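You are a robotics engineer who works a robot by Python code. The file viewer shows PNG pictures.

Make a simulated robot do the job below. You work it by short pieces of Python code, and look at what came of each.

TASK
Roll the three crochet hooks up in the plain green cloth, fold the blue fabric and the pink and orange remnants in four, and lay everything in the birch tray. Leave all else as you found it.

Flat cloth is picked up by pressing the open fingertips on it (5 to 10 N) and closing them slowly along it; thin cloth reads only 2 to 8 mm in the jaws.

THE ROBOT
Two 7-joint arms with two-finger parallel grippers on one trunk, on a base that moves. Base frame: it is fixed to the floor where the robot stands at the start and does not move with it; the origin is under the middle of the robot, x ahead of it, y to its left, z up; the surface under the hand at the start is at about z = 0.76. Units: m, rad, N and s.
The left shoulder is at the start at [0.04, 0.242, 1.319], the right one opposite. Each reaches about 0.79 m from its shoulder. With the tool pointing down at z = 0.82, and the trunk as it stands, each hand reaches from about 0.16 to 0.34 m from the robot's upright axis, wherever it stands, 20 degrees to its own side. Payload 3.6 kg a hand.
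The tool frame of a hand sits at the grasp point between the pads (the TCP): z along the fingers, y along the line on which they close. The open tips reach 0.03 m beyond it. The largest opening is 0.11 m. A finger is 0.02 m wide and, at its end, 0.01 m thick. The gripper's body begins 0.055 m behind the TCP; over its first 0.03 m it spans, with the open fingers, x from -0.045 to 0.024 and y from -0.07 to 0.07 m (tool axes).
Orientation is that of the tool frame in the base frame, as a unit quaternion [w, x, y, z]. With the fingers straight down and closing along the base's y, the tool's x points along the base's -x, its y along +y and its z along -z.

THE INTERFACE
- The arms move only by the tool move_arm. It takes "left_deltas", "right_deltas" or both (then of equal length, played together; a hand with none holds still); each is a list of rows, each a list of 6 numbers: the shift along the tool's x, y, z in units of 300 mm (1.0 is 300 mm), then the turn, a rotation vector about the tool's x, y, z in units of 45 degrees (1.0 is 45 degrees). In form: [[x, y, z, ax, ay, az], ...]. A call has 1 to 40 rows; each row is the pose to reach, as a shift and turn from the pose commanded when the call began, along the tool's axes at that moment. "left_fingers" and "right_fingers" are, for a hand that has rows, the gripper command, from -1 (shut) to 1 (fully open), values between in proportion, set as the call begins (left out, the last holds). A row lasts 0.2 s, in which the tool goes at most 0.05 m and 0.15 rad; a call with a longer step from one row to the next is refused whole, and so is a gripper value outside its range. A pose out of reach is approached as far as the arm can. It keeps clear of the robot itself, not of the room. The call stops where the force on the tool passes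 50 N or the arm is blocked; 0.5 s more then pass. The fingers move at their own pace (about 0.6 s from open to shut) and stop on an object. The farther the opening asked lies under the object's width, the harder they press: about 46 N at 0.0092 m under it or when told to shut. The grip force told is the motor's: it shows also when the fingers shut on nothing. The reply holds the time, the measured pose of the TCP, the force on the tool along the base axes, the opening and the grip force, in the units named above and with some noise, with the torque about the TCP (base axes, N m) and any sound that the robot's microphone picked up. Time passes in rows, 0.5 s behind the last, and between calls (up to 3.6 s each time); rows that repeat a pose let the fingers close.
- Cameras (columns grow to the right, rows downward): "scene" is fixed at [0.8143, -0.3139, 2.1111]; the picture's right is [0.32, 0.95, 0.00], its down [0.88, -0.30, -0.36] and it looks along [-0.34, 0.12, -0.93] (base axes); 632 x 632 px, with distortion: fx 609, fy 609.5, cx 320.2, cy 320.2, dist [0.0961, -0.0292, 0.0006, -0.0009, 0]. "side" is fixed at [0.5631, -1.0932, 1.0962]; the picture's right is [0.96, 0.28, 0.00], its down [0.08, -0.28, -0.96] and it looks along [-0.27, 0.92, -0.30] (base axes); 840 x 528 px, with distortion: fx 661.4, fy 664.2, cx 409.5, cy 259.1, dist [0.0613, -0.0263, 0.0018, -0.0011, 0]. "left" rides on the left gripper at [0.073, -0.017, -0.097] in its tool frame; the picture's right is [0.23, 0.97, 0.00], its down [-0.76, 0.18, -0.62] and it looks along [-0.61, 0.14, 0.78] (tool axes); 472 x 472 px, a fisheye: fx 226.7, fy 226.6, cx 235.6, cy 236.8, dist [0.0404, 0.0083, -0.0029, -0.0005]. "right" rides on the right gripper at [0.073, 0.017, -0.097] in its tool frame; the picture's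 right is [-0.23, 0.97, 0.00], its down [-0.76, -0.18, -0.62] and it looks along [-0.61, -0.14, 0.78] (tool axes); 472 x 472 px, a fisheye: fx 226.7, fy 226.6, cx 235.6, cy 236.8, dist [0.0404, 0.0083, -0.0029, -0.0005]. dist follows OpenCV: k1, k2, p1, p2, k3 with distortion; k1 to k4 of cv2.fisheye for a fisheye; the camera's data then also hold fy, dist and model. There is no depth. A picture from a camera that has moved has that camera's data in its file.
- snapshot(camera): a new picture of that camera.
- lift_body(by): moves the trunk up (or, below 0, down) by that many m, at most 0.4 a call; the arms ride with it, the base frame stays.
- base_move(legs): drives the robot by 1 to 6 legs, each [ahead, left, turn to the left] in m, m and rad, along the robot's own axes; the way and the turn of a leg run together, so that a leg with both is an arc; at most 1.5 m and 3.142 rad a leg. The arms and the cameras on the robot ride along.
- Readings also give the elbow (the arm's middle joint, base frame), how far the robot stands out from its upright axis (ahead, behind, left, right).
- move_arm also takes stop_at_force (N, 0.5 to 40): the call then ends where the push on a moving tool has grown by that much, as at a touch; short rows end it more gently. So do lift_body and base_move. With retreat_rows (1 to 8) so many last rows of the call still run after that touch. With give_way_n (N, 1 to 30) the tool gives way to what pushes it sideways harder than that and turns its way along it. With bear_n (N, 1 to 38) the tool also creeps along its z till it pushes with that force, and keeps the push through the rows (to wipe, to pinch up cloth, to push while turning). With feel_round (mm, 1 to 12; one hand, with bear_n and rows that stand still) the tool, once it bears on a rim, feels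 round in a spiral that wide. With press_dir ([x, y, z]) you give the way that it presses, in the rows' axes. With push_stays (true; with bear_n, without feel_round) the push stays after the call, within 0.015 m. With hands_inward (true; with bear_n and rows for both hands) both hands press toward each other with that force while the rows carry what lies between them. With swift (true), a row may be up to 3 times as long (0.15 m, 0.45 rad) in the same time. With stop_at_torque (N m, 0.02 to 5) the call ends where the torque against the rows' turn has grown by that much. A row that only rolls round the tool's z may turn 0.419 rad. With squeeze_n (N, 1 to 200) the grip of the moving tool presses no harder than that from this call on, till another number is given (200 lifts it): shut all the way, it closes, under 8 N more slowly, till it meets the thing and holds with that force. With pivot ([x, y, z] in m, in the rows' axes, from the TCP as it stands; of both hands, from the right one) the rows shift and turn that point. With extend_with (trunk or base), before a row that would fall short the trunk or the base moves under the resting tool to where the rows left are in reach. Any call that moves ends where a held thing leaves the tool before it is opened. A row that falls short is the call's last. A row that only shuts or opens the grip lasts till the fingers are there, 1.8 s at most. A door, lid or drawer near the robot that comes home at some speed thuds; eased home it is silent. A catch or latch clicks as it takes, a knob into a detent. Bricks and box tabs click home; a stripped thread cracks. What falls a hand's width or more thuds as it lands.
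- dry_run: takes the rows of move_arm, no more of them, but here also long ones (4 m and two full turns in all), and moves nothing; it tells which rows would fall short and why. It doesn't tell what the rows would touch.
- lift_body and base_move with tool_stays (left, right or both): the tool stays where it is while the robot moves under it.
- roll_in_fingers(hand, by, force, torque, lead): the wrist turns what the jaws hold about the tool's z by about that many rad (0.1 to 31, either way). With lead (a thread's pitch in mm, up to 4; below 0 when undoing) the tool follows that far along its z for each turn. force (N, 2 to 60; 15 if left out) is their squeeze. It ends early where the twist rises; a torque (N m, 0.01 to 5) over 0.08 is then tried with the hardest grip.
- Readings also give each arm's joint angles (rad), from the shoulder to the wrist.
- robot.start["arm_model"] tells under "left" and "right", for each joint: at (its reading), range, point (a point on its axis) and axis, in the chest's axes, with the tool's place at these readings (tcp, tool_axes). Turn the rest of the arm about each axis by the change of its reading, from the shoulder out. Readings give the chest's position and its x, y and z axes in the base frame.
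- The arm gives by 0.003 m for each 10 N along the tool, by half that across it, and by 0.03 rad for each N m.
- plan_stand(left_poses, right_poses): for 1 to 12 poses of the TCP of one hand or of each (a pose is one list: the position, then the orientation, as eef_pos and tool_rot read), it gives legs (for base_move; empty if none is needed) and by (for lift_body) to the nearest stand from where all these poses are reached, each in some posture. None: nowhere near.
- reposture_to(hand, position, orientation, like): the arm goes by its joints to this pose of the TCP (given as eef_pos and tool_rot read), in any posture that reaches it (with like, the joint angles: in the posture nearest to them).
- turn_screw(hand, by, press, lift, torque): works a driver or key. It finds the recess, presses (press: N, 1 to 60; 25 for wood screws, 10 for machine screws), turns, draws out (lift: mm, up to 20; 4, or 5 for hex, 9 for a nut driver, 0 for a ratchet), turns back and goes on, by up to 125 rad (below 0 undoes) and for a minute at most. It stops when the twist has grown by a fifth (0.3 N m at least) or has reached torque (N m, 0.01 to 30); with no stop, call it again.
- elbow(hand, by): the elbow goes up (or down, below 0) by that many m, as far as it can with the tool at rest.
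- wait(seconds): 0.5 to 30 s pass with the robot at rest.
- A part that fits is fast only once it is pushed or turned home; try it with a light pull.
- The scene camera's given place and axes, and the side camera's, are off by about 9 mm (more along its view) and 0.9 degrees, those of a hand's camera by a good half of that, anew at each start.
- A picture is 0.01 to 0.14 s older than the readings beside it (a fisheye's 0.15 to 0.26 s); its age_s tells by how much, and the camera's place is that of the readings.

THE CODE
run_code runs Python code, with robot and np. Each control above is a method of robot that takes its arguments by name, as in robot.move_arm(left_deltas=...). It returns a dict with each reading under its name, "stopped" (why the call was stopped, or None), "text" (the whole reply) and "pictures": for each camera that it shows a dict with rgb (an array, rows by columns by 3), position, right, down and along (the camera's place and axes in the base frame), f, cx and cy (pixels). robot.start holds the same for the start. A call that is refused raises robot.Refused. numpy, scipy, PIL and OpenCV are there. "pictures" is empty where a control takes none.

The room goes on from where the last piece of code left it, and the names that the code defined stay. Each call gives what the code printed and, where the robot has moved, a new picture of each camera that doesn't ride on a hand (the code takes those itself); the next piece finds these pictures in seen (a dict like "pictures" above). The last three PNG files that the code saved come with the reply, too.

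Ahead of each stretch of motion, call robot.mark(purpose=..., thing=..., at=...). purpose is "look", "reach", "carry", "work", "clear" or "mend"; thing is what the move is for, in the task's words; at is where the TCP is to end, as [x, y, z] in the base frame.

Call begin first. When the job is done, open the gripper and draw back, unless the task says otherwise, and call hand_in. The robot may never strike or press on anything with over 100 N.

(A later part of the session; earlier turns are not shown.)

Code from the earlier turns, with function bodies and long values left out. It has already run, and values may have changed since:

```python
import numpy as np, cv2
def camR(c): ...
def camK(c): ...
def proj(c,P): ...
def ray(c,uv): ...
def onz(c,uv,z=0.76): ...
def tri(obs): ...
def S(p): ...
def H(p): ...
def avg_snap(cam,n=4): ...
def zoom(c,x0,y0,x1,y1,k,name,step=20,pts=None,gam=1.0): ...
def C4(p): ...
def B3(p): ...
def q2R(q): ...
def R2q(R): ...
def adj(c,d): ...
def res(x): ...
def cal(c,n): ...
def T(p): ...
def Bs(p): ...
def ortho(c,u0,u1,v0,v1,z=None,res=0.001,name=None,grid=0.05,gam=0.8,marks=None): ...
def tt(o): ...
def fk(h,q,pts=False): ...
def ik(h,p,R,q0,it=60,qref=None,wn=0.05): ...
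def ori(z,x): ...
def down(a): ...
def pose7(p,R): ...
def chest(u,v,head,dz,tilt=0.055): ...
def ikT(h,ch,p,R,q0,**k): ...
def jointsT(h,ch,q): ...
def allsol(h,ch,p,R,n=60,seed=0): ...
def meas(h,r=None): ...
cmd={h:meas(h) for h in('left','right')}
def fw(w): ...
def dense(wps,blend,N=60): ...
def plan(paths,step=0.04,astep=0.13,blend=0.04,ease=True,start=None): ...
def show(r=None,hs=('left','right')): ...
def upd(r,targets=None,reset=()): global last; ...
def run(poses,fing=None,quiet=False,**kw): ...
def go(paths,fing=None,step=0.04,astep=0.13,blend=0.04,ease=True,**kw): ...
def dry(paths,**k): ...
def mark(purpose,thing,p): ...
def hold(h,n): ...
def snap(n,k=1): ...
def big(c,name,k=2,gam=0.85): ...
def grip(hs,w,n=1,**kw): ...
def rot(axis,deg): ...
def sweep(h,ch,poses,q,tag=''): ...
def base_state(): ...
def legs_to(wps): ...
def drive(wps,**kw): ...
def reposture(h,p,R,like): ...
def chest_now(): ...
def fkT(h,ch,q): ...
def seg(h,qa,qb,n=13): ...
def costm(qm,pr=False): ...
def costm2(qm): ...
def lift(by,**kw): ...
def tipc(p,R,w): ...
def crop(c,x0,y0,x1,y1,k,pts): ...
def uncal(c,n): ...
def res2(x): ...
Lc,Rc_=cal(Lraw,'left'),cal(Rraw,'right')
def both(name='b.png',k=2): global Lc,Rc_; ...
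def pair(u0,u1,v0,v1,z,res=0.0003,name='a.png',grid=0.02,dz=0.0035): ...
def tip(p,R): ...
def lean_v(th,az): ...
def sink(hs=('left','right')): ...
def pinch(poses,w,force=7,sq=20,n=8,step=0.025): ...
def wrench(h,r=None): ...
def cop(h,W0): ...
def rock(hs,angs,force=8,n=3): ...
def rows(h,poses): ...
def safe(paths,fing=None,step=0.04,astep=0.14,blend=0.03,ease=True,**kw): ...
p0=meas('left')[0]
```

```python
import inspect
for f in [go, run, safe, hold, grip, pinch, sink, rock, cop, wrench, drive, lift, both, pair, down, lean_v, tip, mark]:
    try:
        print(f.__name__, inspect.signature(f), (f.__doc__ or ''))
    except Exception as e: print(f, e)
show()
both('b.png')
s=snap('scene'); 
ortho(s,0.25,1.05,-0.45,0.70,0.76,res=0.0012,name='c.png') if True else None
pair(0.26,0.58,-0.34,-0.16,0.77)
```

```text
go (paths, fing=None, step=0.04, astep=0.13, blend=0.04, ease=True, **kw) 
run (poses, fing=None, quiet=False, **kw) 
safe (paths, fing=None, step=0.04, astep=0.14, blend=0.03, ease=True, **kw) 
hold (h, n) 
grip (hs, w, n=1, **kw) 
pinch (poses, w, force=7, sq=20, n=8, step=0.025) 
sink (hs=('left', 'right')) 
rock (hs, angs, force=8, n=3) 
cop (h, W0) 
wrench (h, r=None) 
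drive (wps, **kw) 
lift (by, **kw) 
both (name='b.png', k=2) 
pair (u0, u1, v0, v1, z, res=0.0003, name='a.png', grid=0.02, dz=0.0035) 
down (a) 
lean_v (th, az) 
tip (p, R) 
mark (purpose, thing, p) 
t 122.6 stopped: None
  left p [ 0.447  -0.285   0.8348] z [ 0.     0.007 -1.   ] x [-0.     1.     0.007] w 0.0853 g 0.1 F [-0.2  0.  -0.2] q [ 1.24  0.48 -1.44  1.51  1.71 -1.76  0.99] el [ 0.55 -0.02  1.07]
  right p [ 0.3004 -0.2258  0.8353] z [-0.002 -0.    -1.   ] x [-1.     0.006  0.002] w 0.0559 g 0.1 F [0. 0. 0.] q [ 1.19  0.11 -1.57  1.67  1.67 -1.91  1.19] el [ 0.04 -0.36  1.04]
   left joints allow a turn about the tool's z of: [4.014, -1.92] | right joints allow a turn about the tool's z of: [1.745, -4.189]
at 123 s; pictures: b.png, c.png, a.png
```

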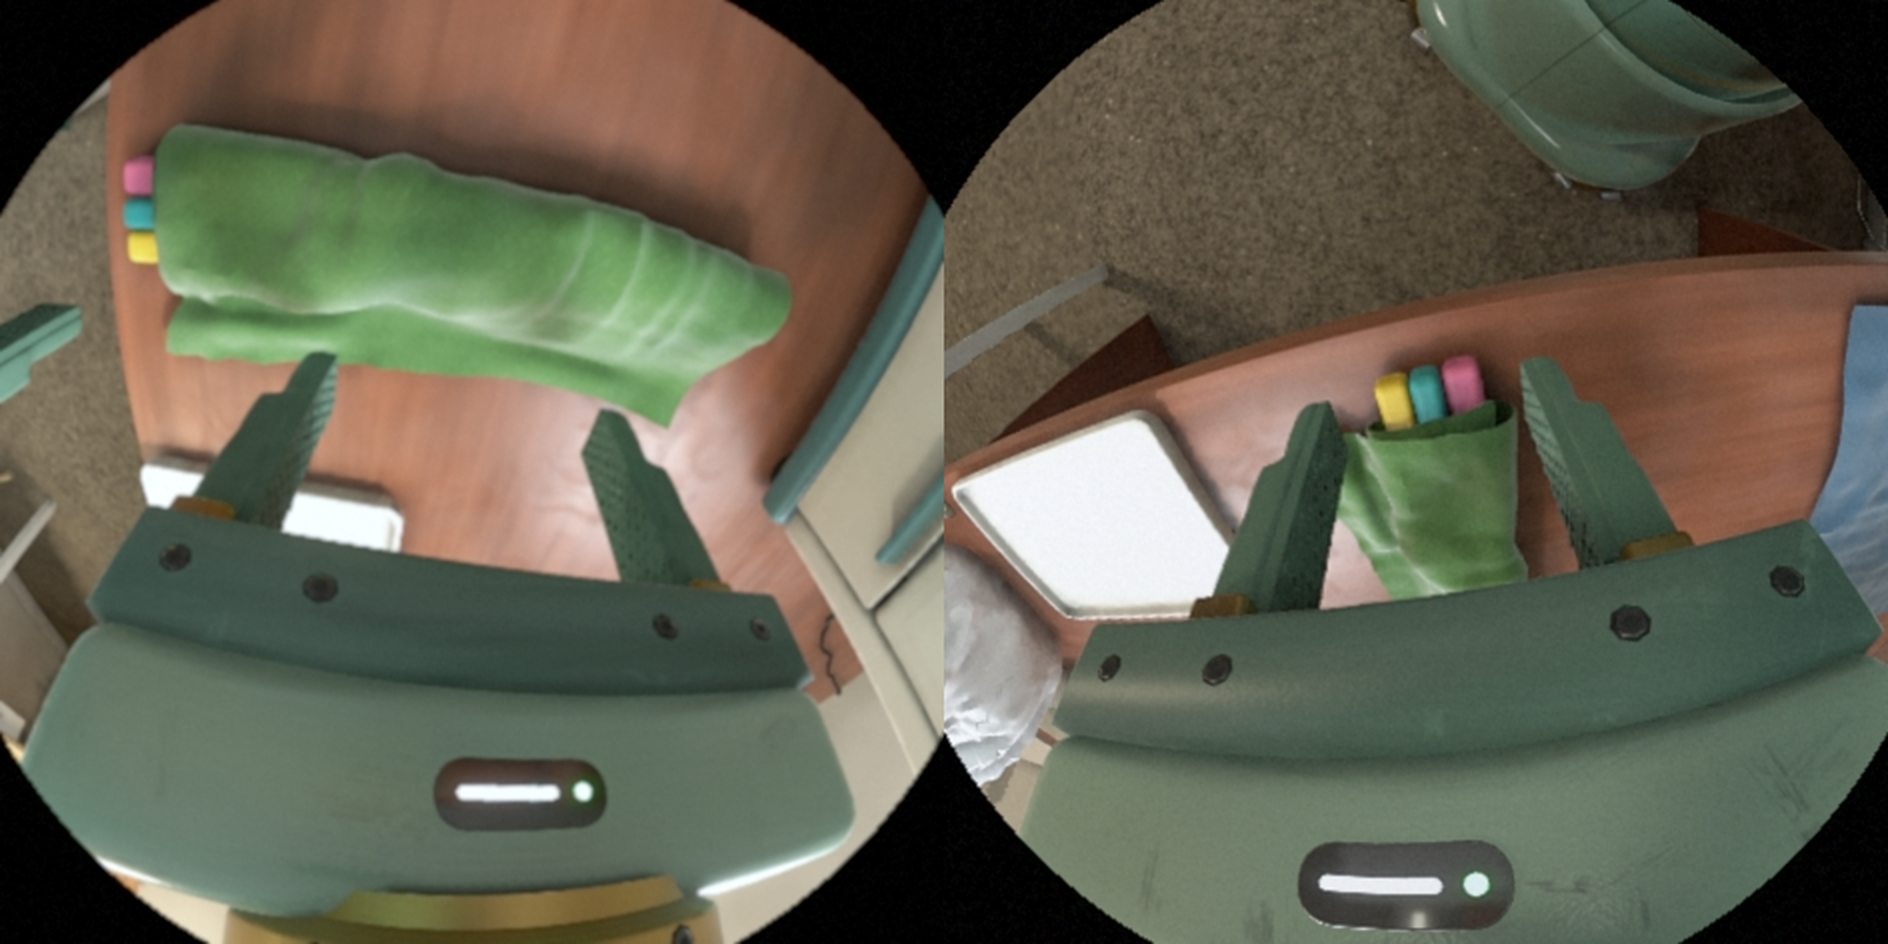

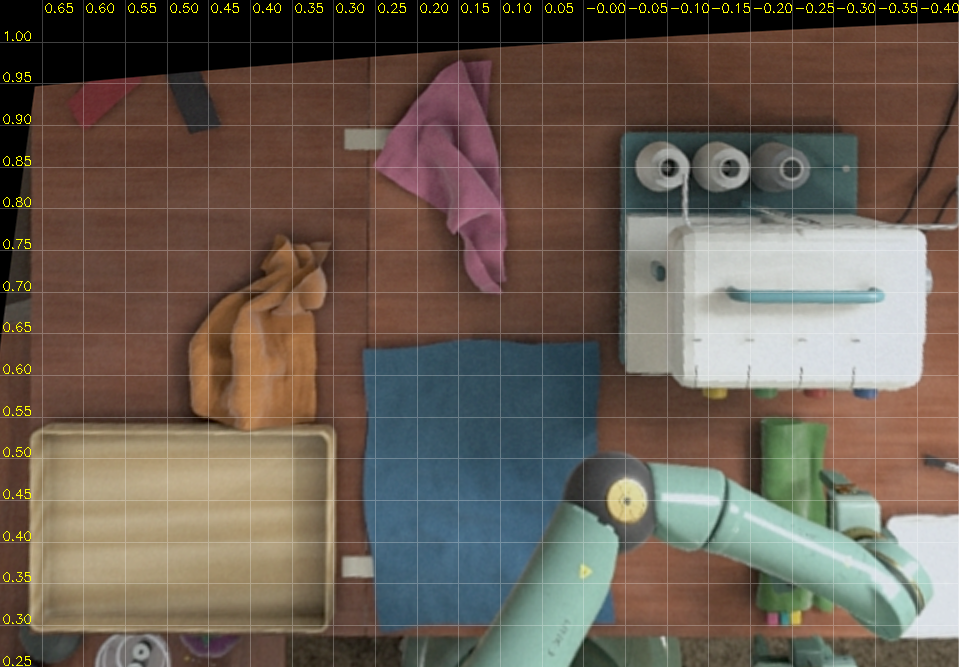

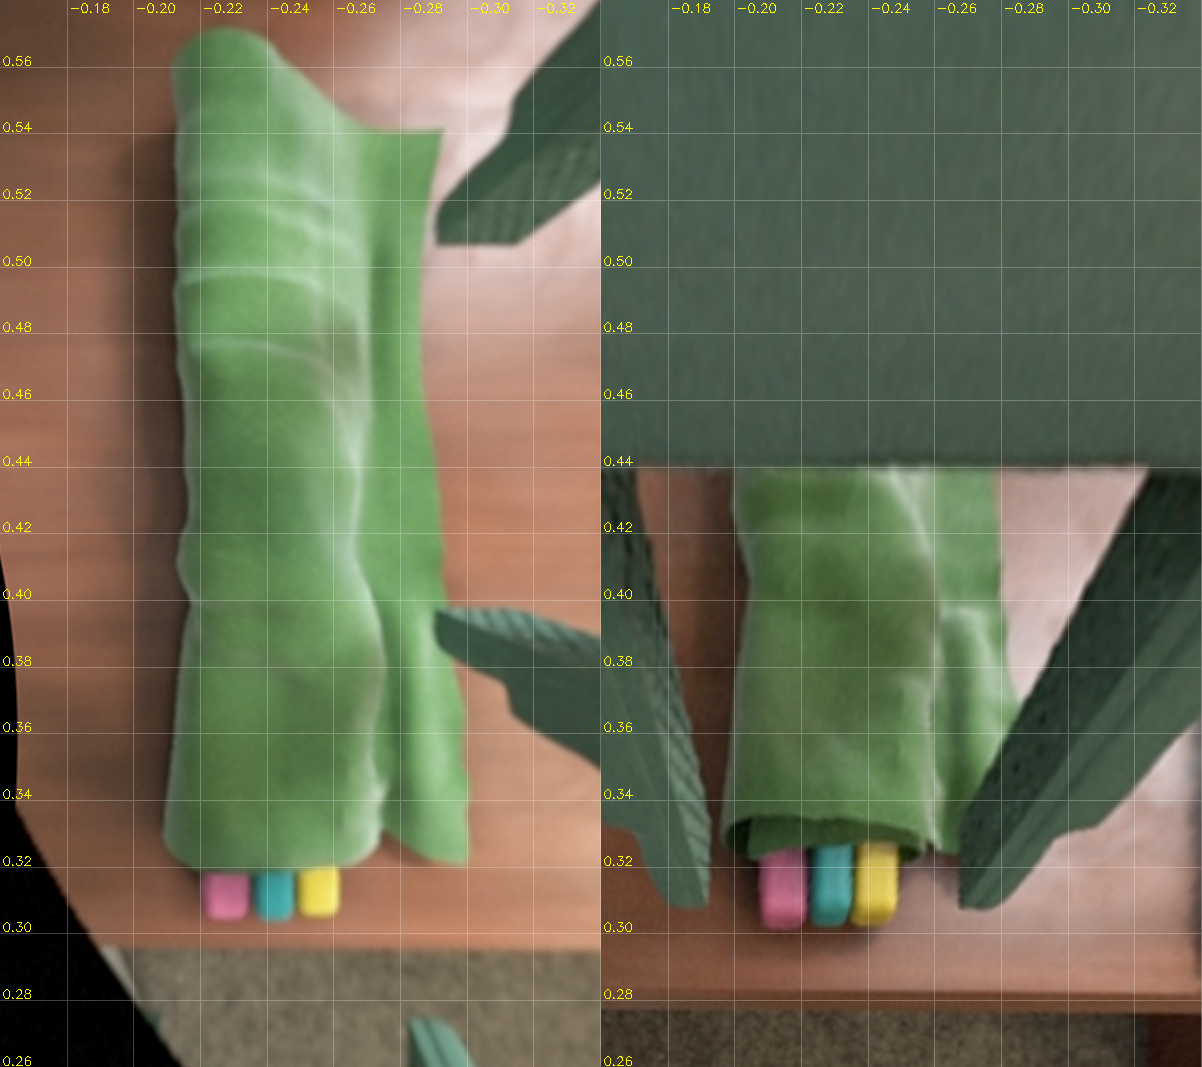

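```python
mark('reach','crochet hooks in the green cloth',(0.309,-0.2285,0.793))
W0={h:wrench(h) for h in ('left','right')}
go({'left':[((0.447,-0.2825,0.797),down(90))],'right':[((0.309,-0.2285,0.7935),down(180))]},step=0.02)
run({'left':hold('left',4)},bear_n=5,push_stays=True)
print(cop('left',W0['left']))
grip('right',0.0,n=6,squeeze_n=20)
both('b.png'); pair(0.26,0.58,-0.34,-0.16,0.77)
```

```text
t 123.9 stopped: None
  left p [ 0.4472 -0.2827  0.7969] z [-0.001 -0.002 -1.   ] x [-0.     1.    -0.002] w 0.0853 g 0.0 F [ 0.2 -0.1  0.4] q [ 1.17  0.46 -1.44  1.44  1.61 -1.67  0.92] el [ 0.54 -0.01  1.05]
  right p [ 0.3089 -0.2286  0.7937] z [-0.002  0.002 -1.   ] x [-1.    -0.002  0.002] w 0.0559 g 0.1 F [-0.1 -0.  -0.5] q [ 1.11  0.08 -1.57  1.54  1.55 -1.82  1.06] el [ 0.04 -0.34  1.02]
   left joints allow a turn about the tool's z of: [3.84, -2.094] | right joints allow a turn about the tool's z of: [1.92, -4.014]
t 124.8 stopped: None
  left p [ 0.4469 -0.2823  0.7936] z [ 0.002 -0.004 -1.   ] x [-0.     1.    -0.004] w 0.0853 g 0.0 F [ 0.4 -0.7  6. ] q [ 1.16  0.46 -1.44  1.44  1.6  -1.66  0.91] el [ 0.54 -0.01  1.05]
   left joints allow a turn about the tool's z of: [3.84, -2.094]
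(array([-0.0021, -0.0042]), array([-0.7398,  0.6364, -6.1958]))
t 131.0 stopped: None
  right p [ 0.3092 -0.2285  0.7932] z [-0.002  0.002 -1.   ] x [-1.    -0.002  0.002] w 0.0391 g 17.8 F [-0.1 -0.2  0.2] q [ 1.11  0.08 -1.57  1.53  1.55 -1.82  1.06] el [ 0.04 -0.34  1.02]
   right joints allow a turn about the tool's z of: [1.92, -4.014]
at 131 s; pictures: scene, side, b.png, a.png
```

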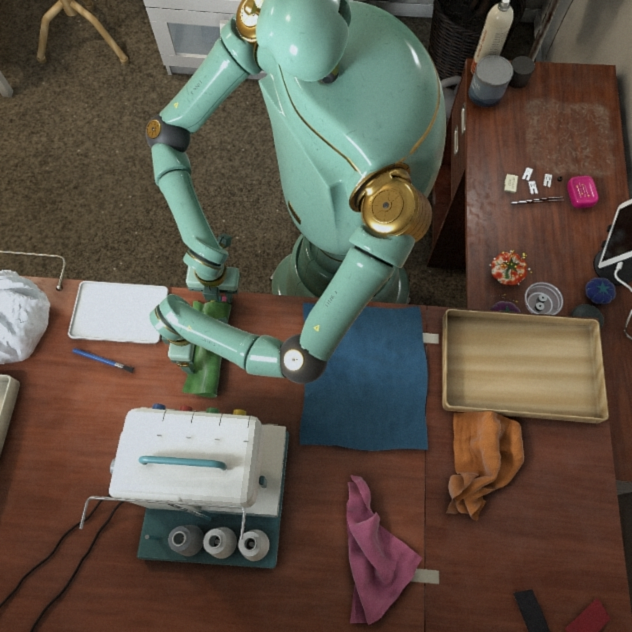

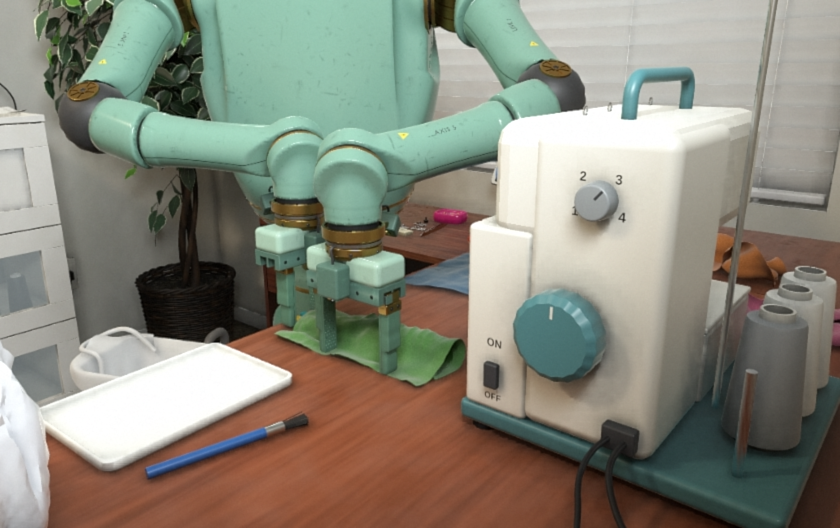

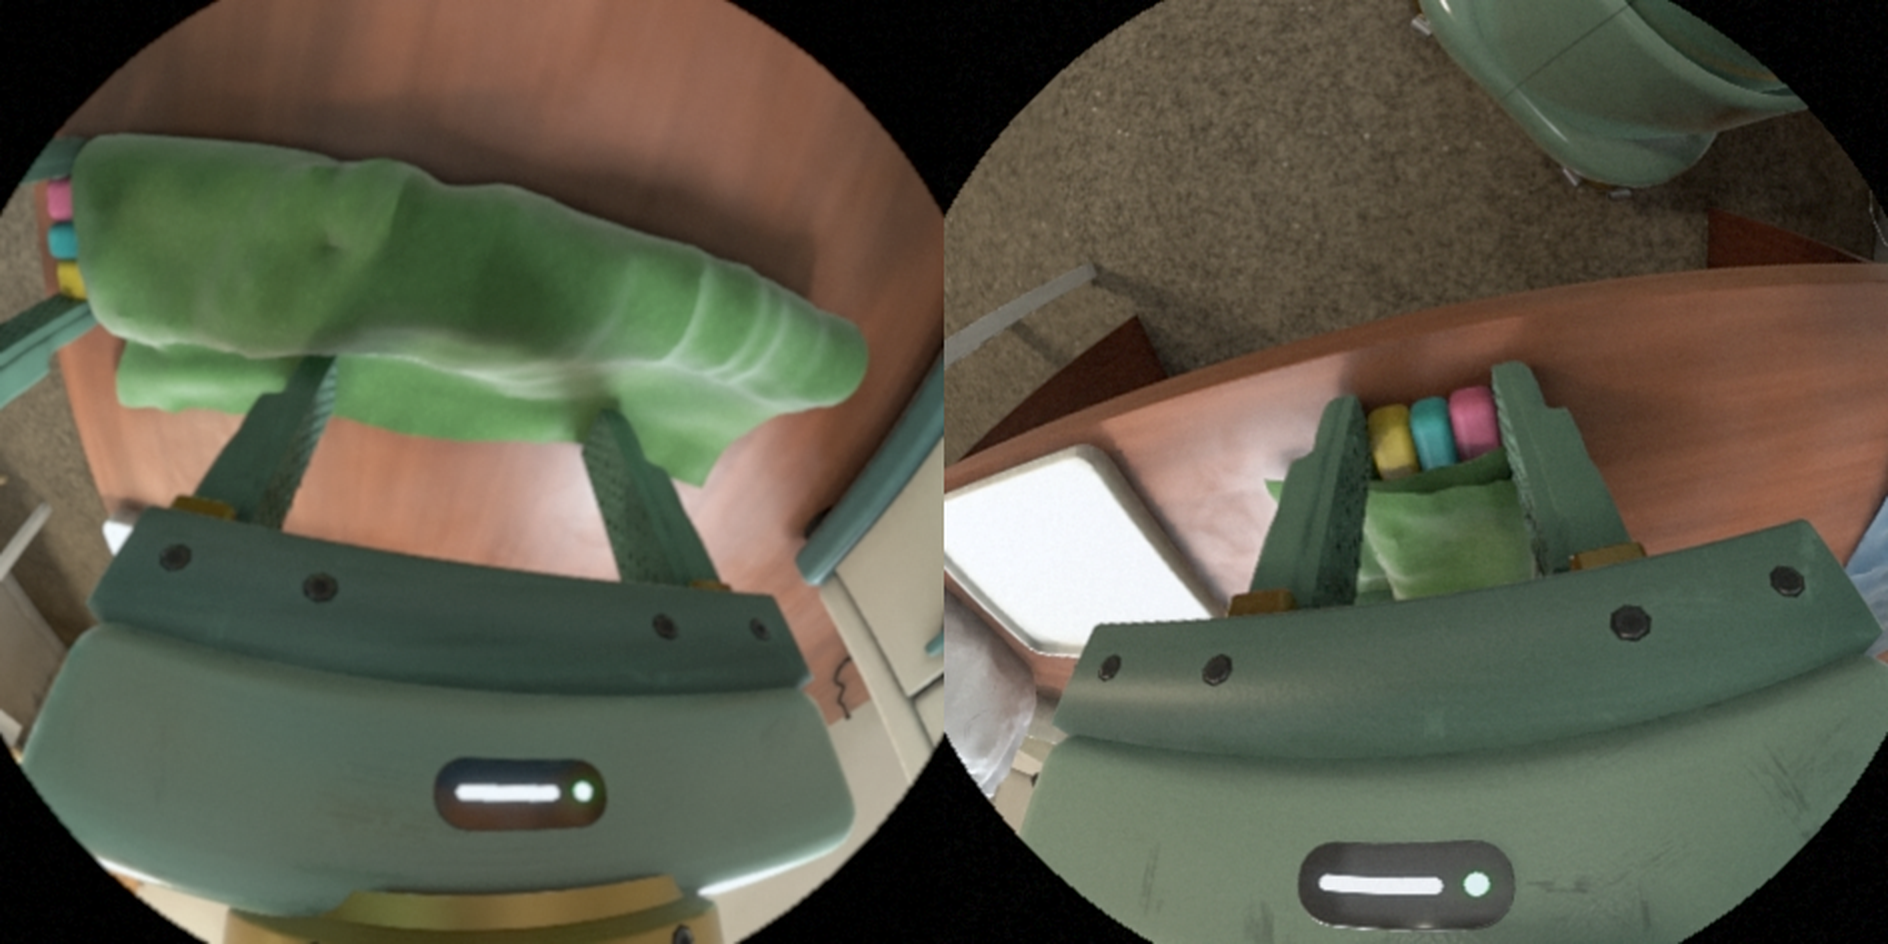

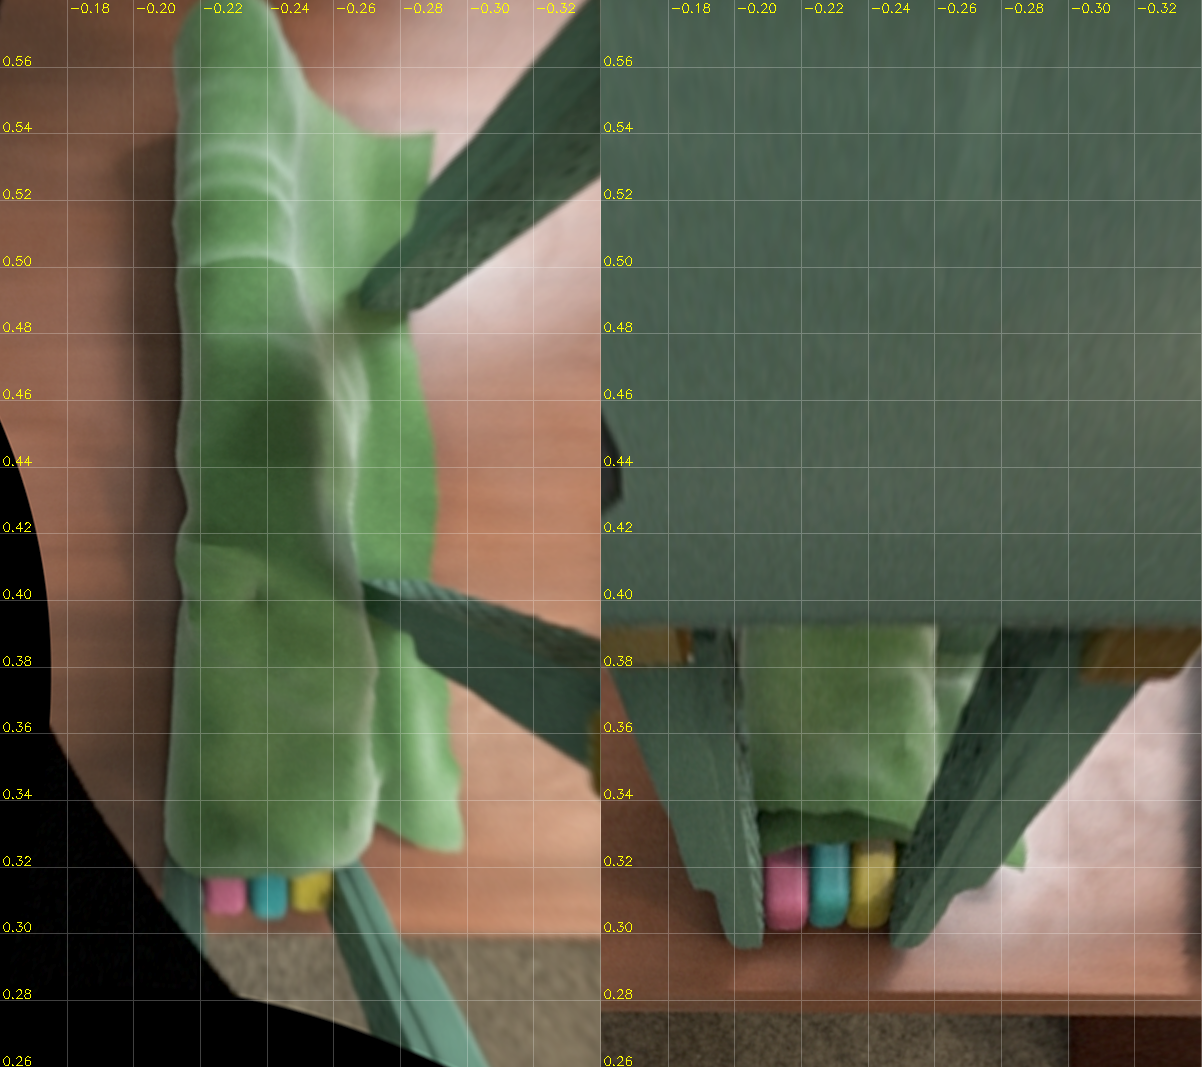

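```python
p,R=cmd['right']
mark('work','green cloth round the crochet hooks',p+[0,0.022,0.001])
run({'right':[(p+np.array([0,0.022*k/4,0.001]),R) for k in range(1,5)]})
both('b.png'); pair(0.26,0.58,-0.34,-0.16,0.77)
```

```text
t 132.6 stopped: None
  right p [ 0.3093 -0.2068  0.7939] z [-0.004  0.001 -1.   ] x [-1.     0.002  0.004] w 0.0391 g 17.2 F [-0.2 -1.3 -0.9] q [ 1.1   0.04 -1.6   1.55  1.55 -1.84  1.13] el [ 0.05 -0.33  1.02]
   right joints allow a turn about the tool's z of: [1.92, -4.014]
at 133 s; pictures: scene, side, b.png, a.png
```

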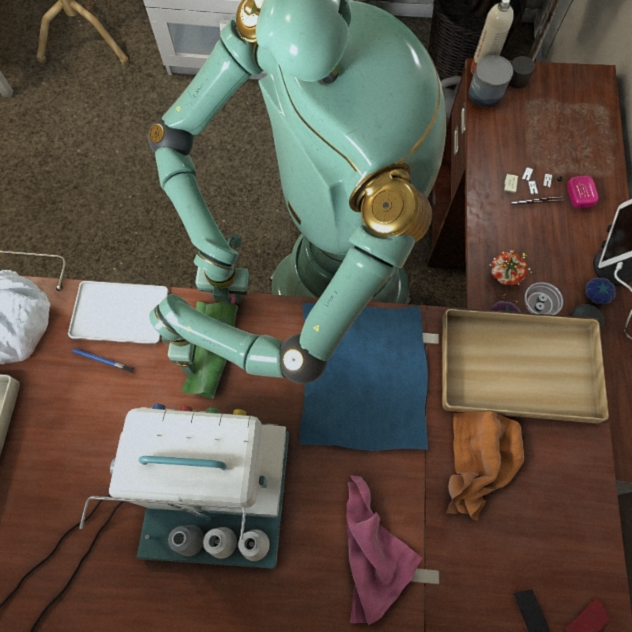

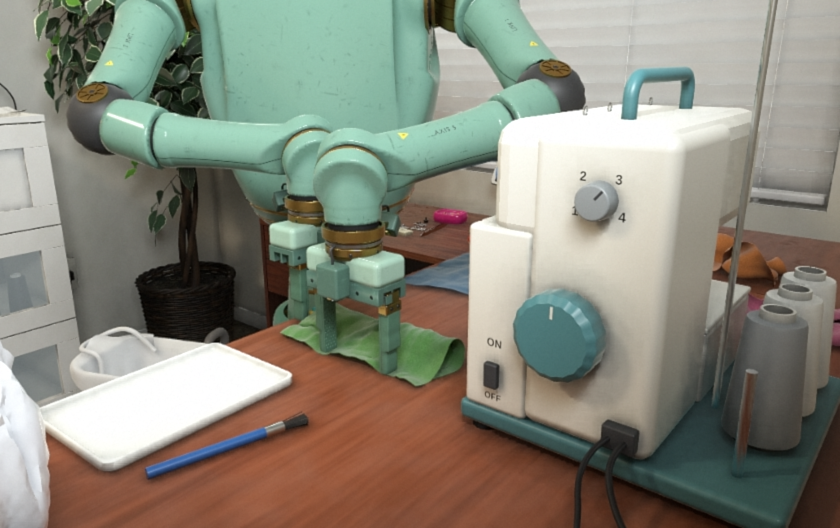

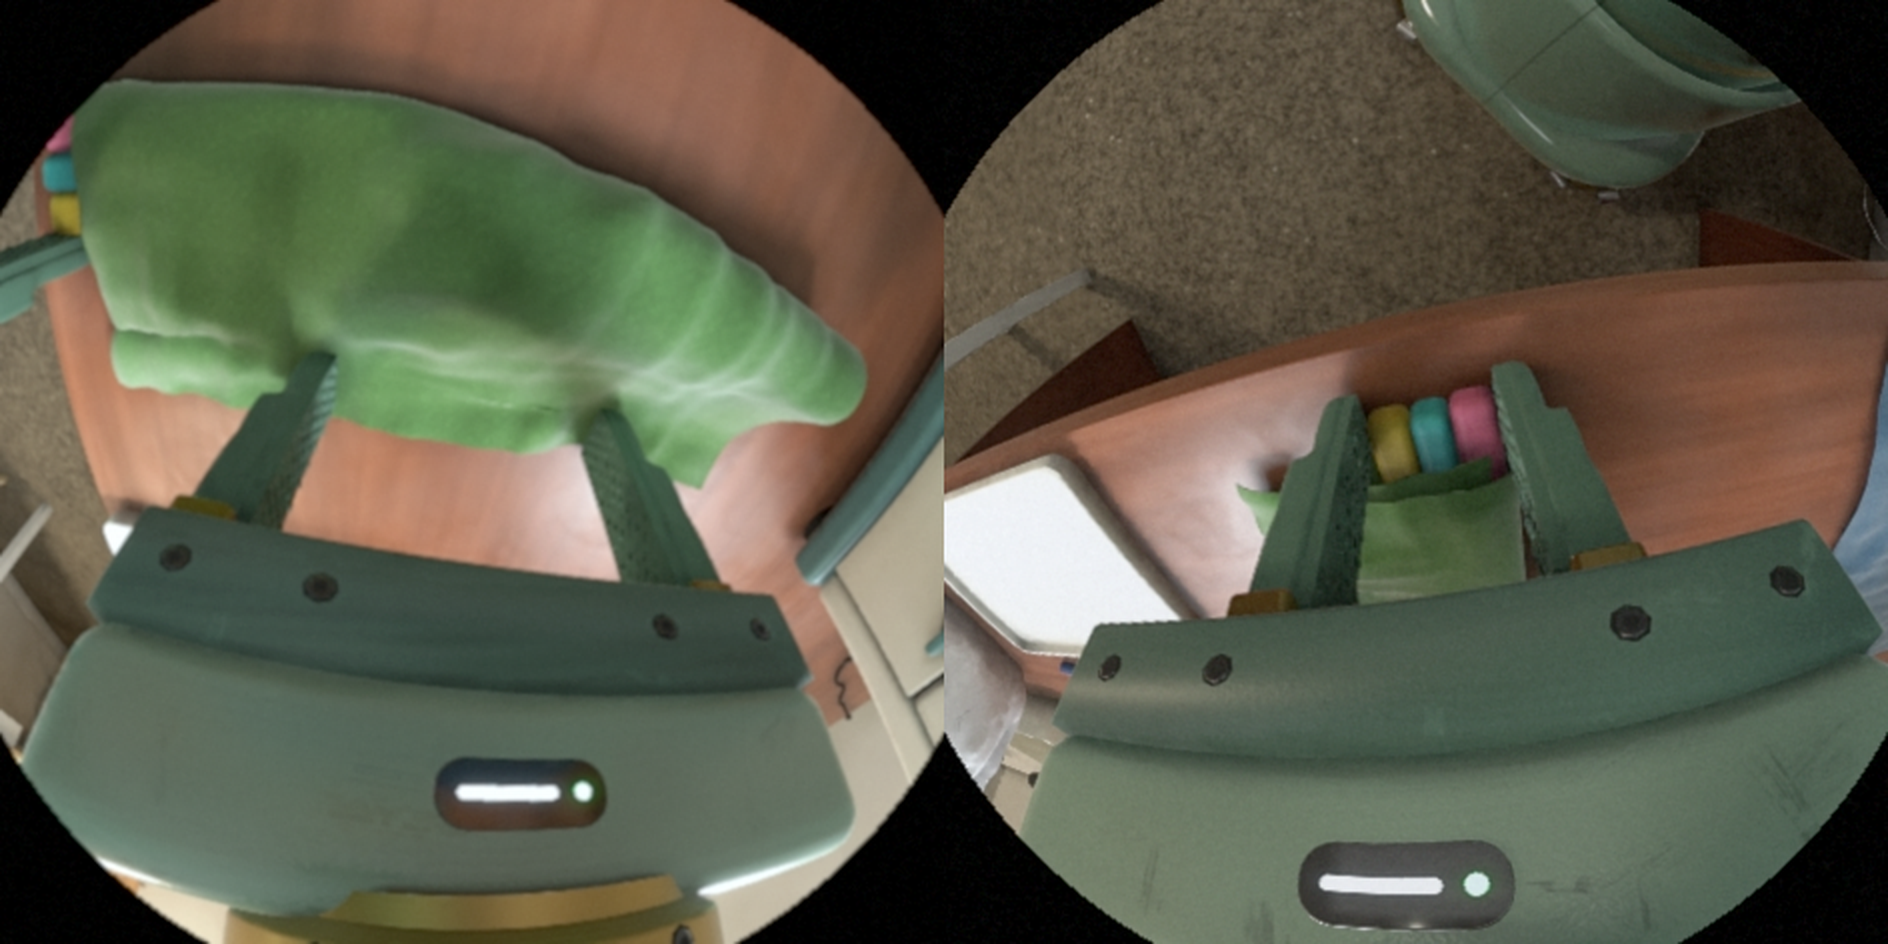

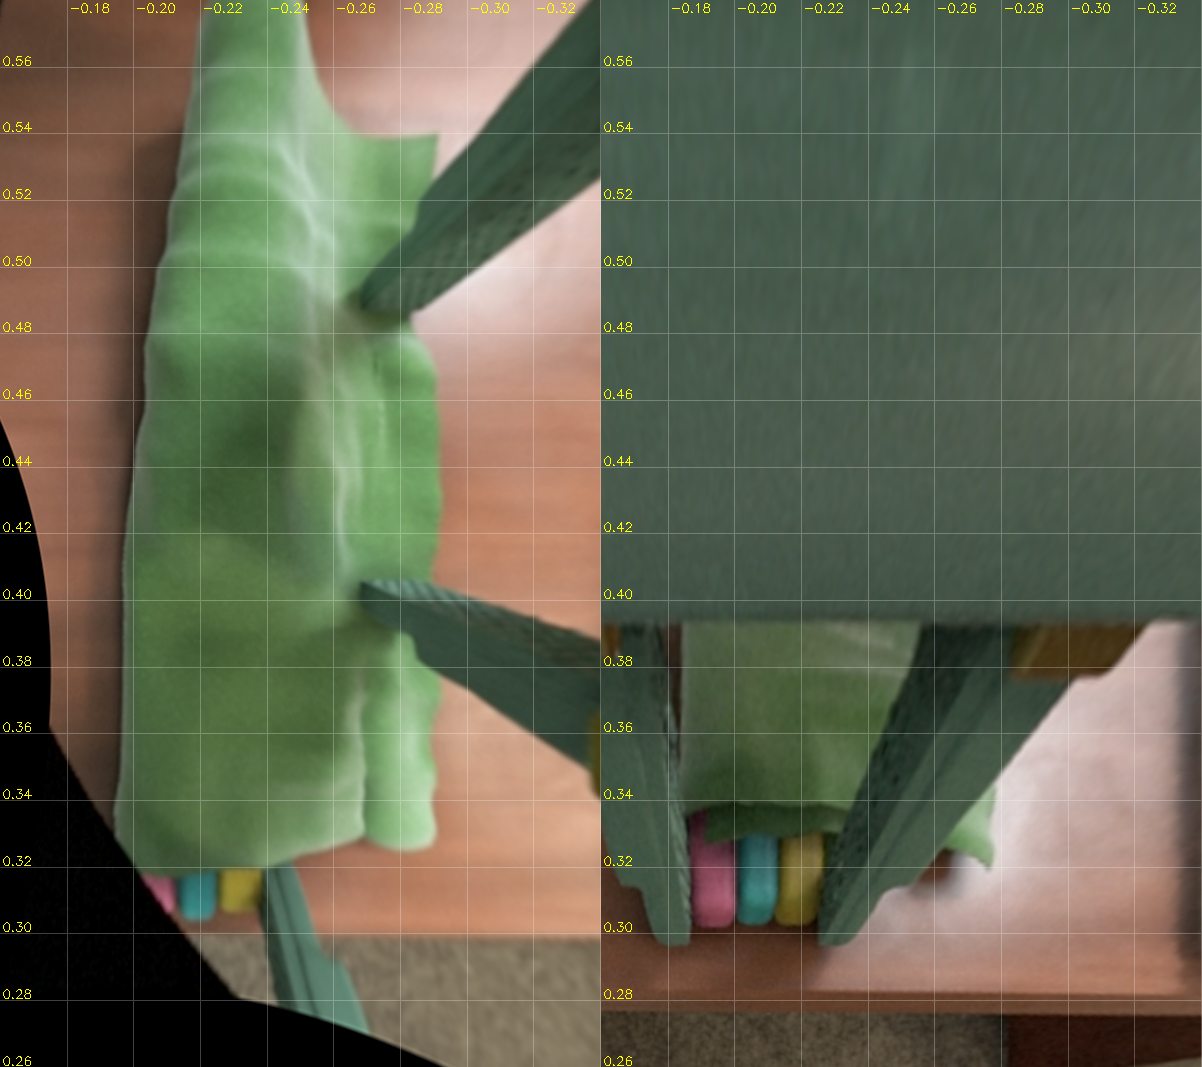

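```python
sink(('left',))
mark('reach','far end of the green roll',(0.511,-0.232,0.795))
R=down(90)
safe({'left':[((0.450,-0.282,0.828),R),((0.485,-0.255,0.842),R),((0.511,-0.232,0.835),R),((0.511,-0.232,0.800),R)]},{'left':0.032},step=0.022,blend=0.015)
W0['left']=wrench('left')
run({'left':hold('left',4)},bear_n=7,push_stays=True)
print(cop('left',W0['left']))
both('b.png'); pair(0.26,0.58,-0.34,-0.16,0.77)
```

```text
t 135.4 stopped: None
  left p [ 0.5114 -0.2325  0.7994] z [-0.006  0.006 -1.   ] x [-0.003  1.     0.006] w 0.0375 g 0.2 F [-0.4  0.2  0.7] q [ 1.14  0.67 -1.4   1.54  1.64 -1.65  0.8 ] el [0.57 0.04 1.06]
   left joints allow a turn about the tool's z of: [3.665, -2.094]
t 136.5 stopped: None
  left p [ 0.5112 -0.2327  0.7947] z [-0.003  0.007 -1.   ] x [-0.003  1.     0.007] w 0.0306 g 0.7 F [0.8 0.9 7.6] q [ 1.13  0.66 -1.4   1.53  1.62 -1.64  0.79] el [0.57 0.04 1.06]
   left joints allow a turn about the tool's z of: [3.665, -2.094]
(array([0.011, 0.003]), array([ 0.765 ,  1.1987, -6.8984]))
at 137 s; pictures: scene, side, b.png, a.png
```

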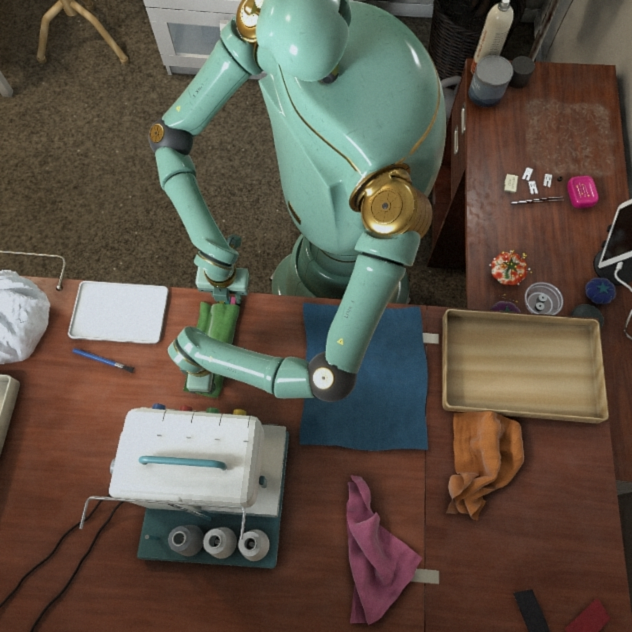

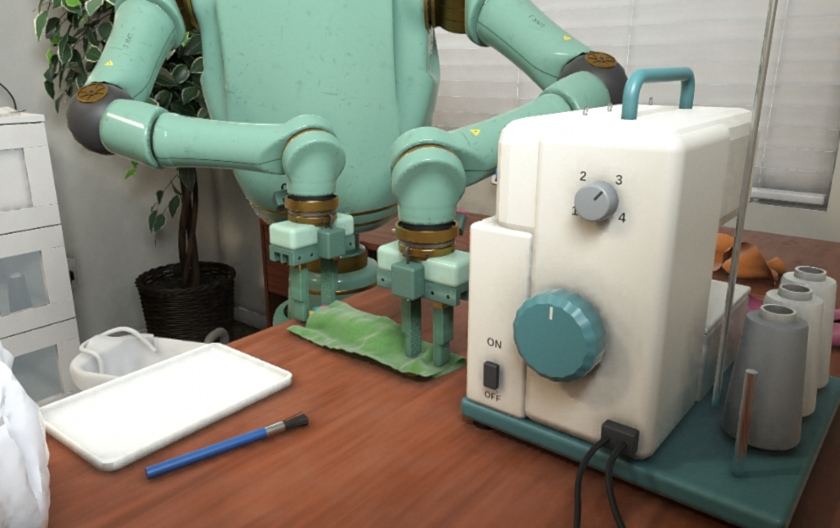

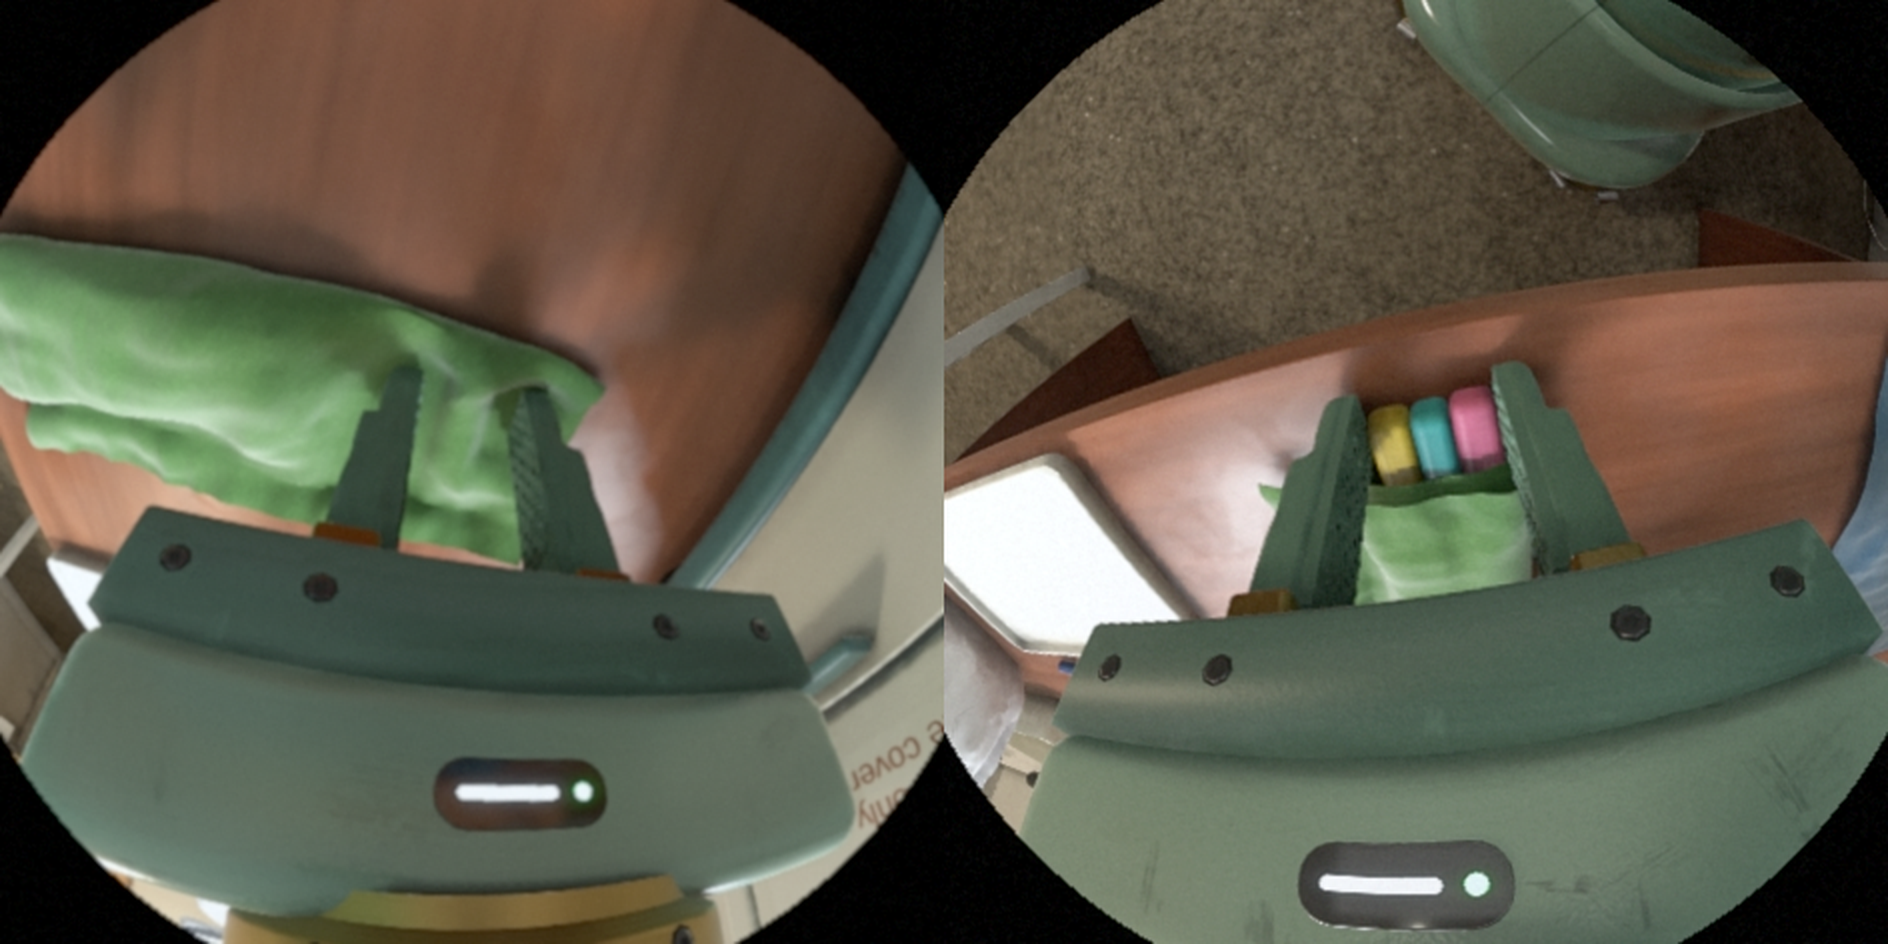

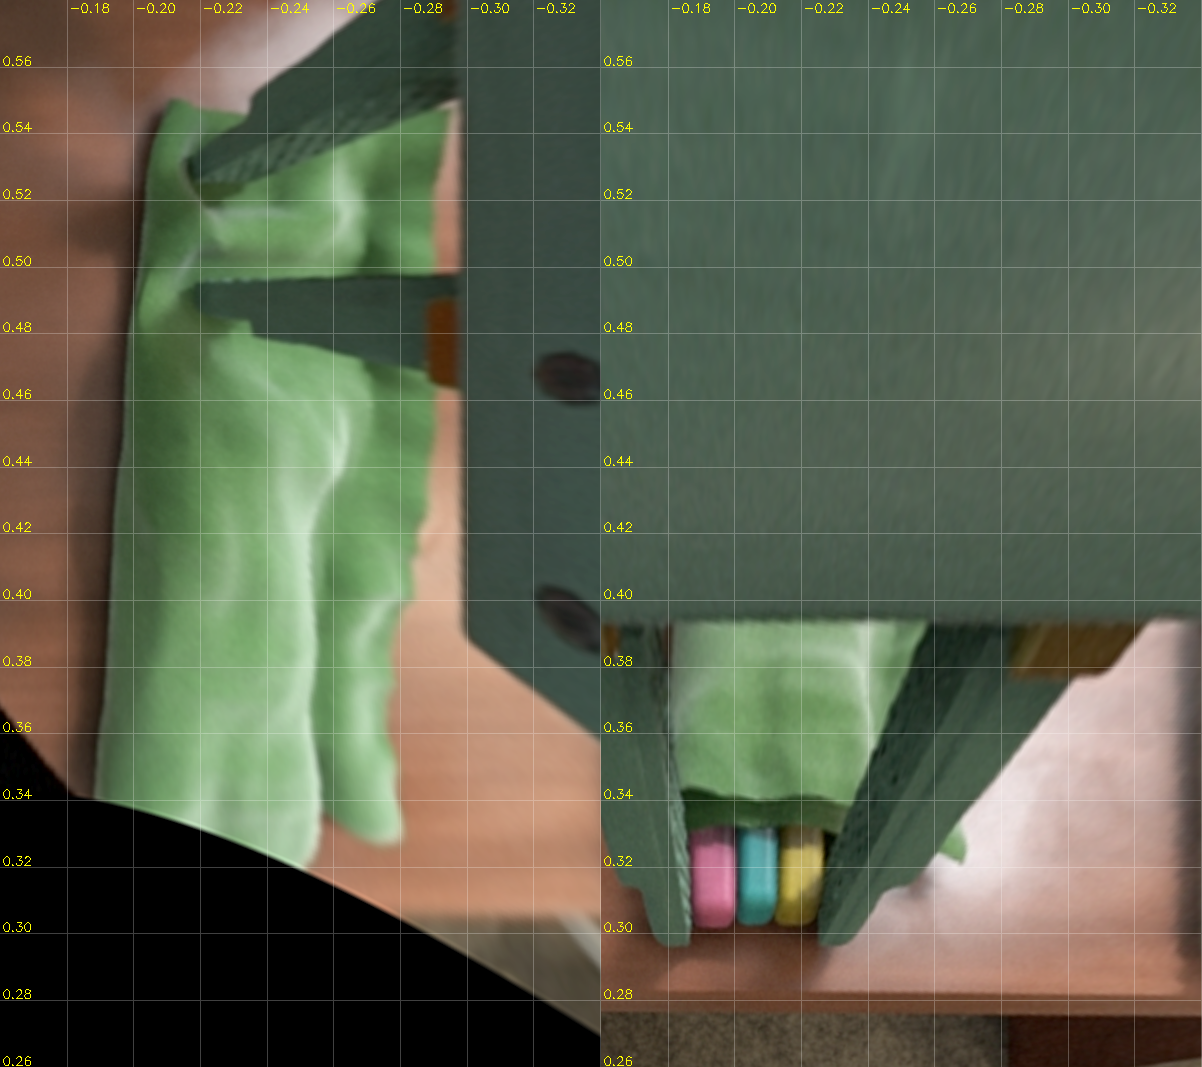

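```python
p,R=cmd['left']
mark('reach','far end of the green roll',p+[-0.013,0,0])
ps=[(p+np.array([-0.013*min(1,k/7),0,0]),R) for k in range(1,10)]
run({'left':ps},{'left':0.0},bear_n=7,squeeze_n=20); sink(('left',))
both('b.png'); pair(0.26,0.58,-0.34,-0.16,0.77)
```

```text
t 139.0 stopped: None
  left p [ 0.4987 -0.2322  0.7954] z [-0.001  0.003 -1.   ] x [-0.     1.     0.003] w 0.0035 g 19.4 F [ 1.  -0.4  6.1] q [ 1.13  0.65 -1.41  1.56  1.61 -1.64  0.83] el [0.57 0.04 1.06]
   left joints allow a turn about the tool's z of: [3.84, -2.094]
at 139 s; pictures: scene, side, b.png, a.png
```

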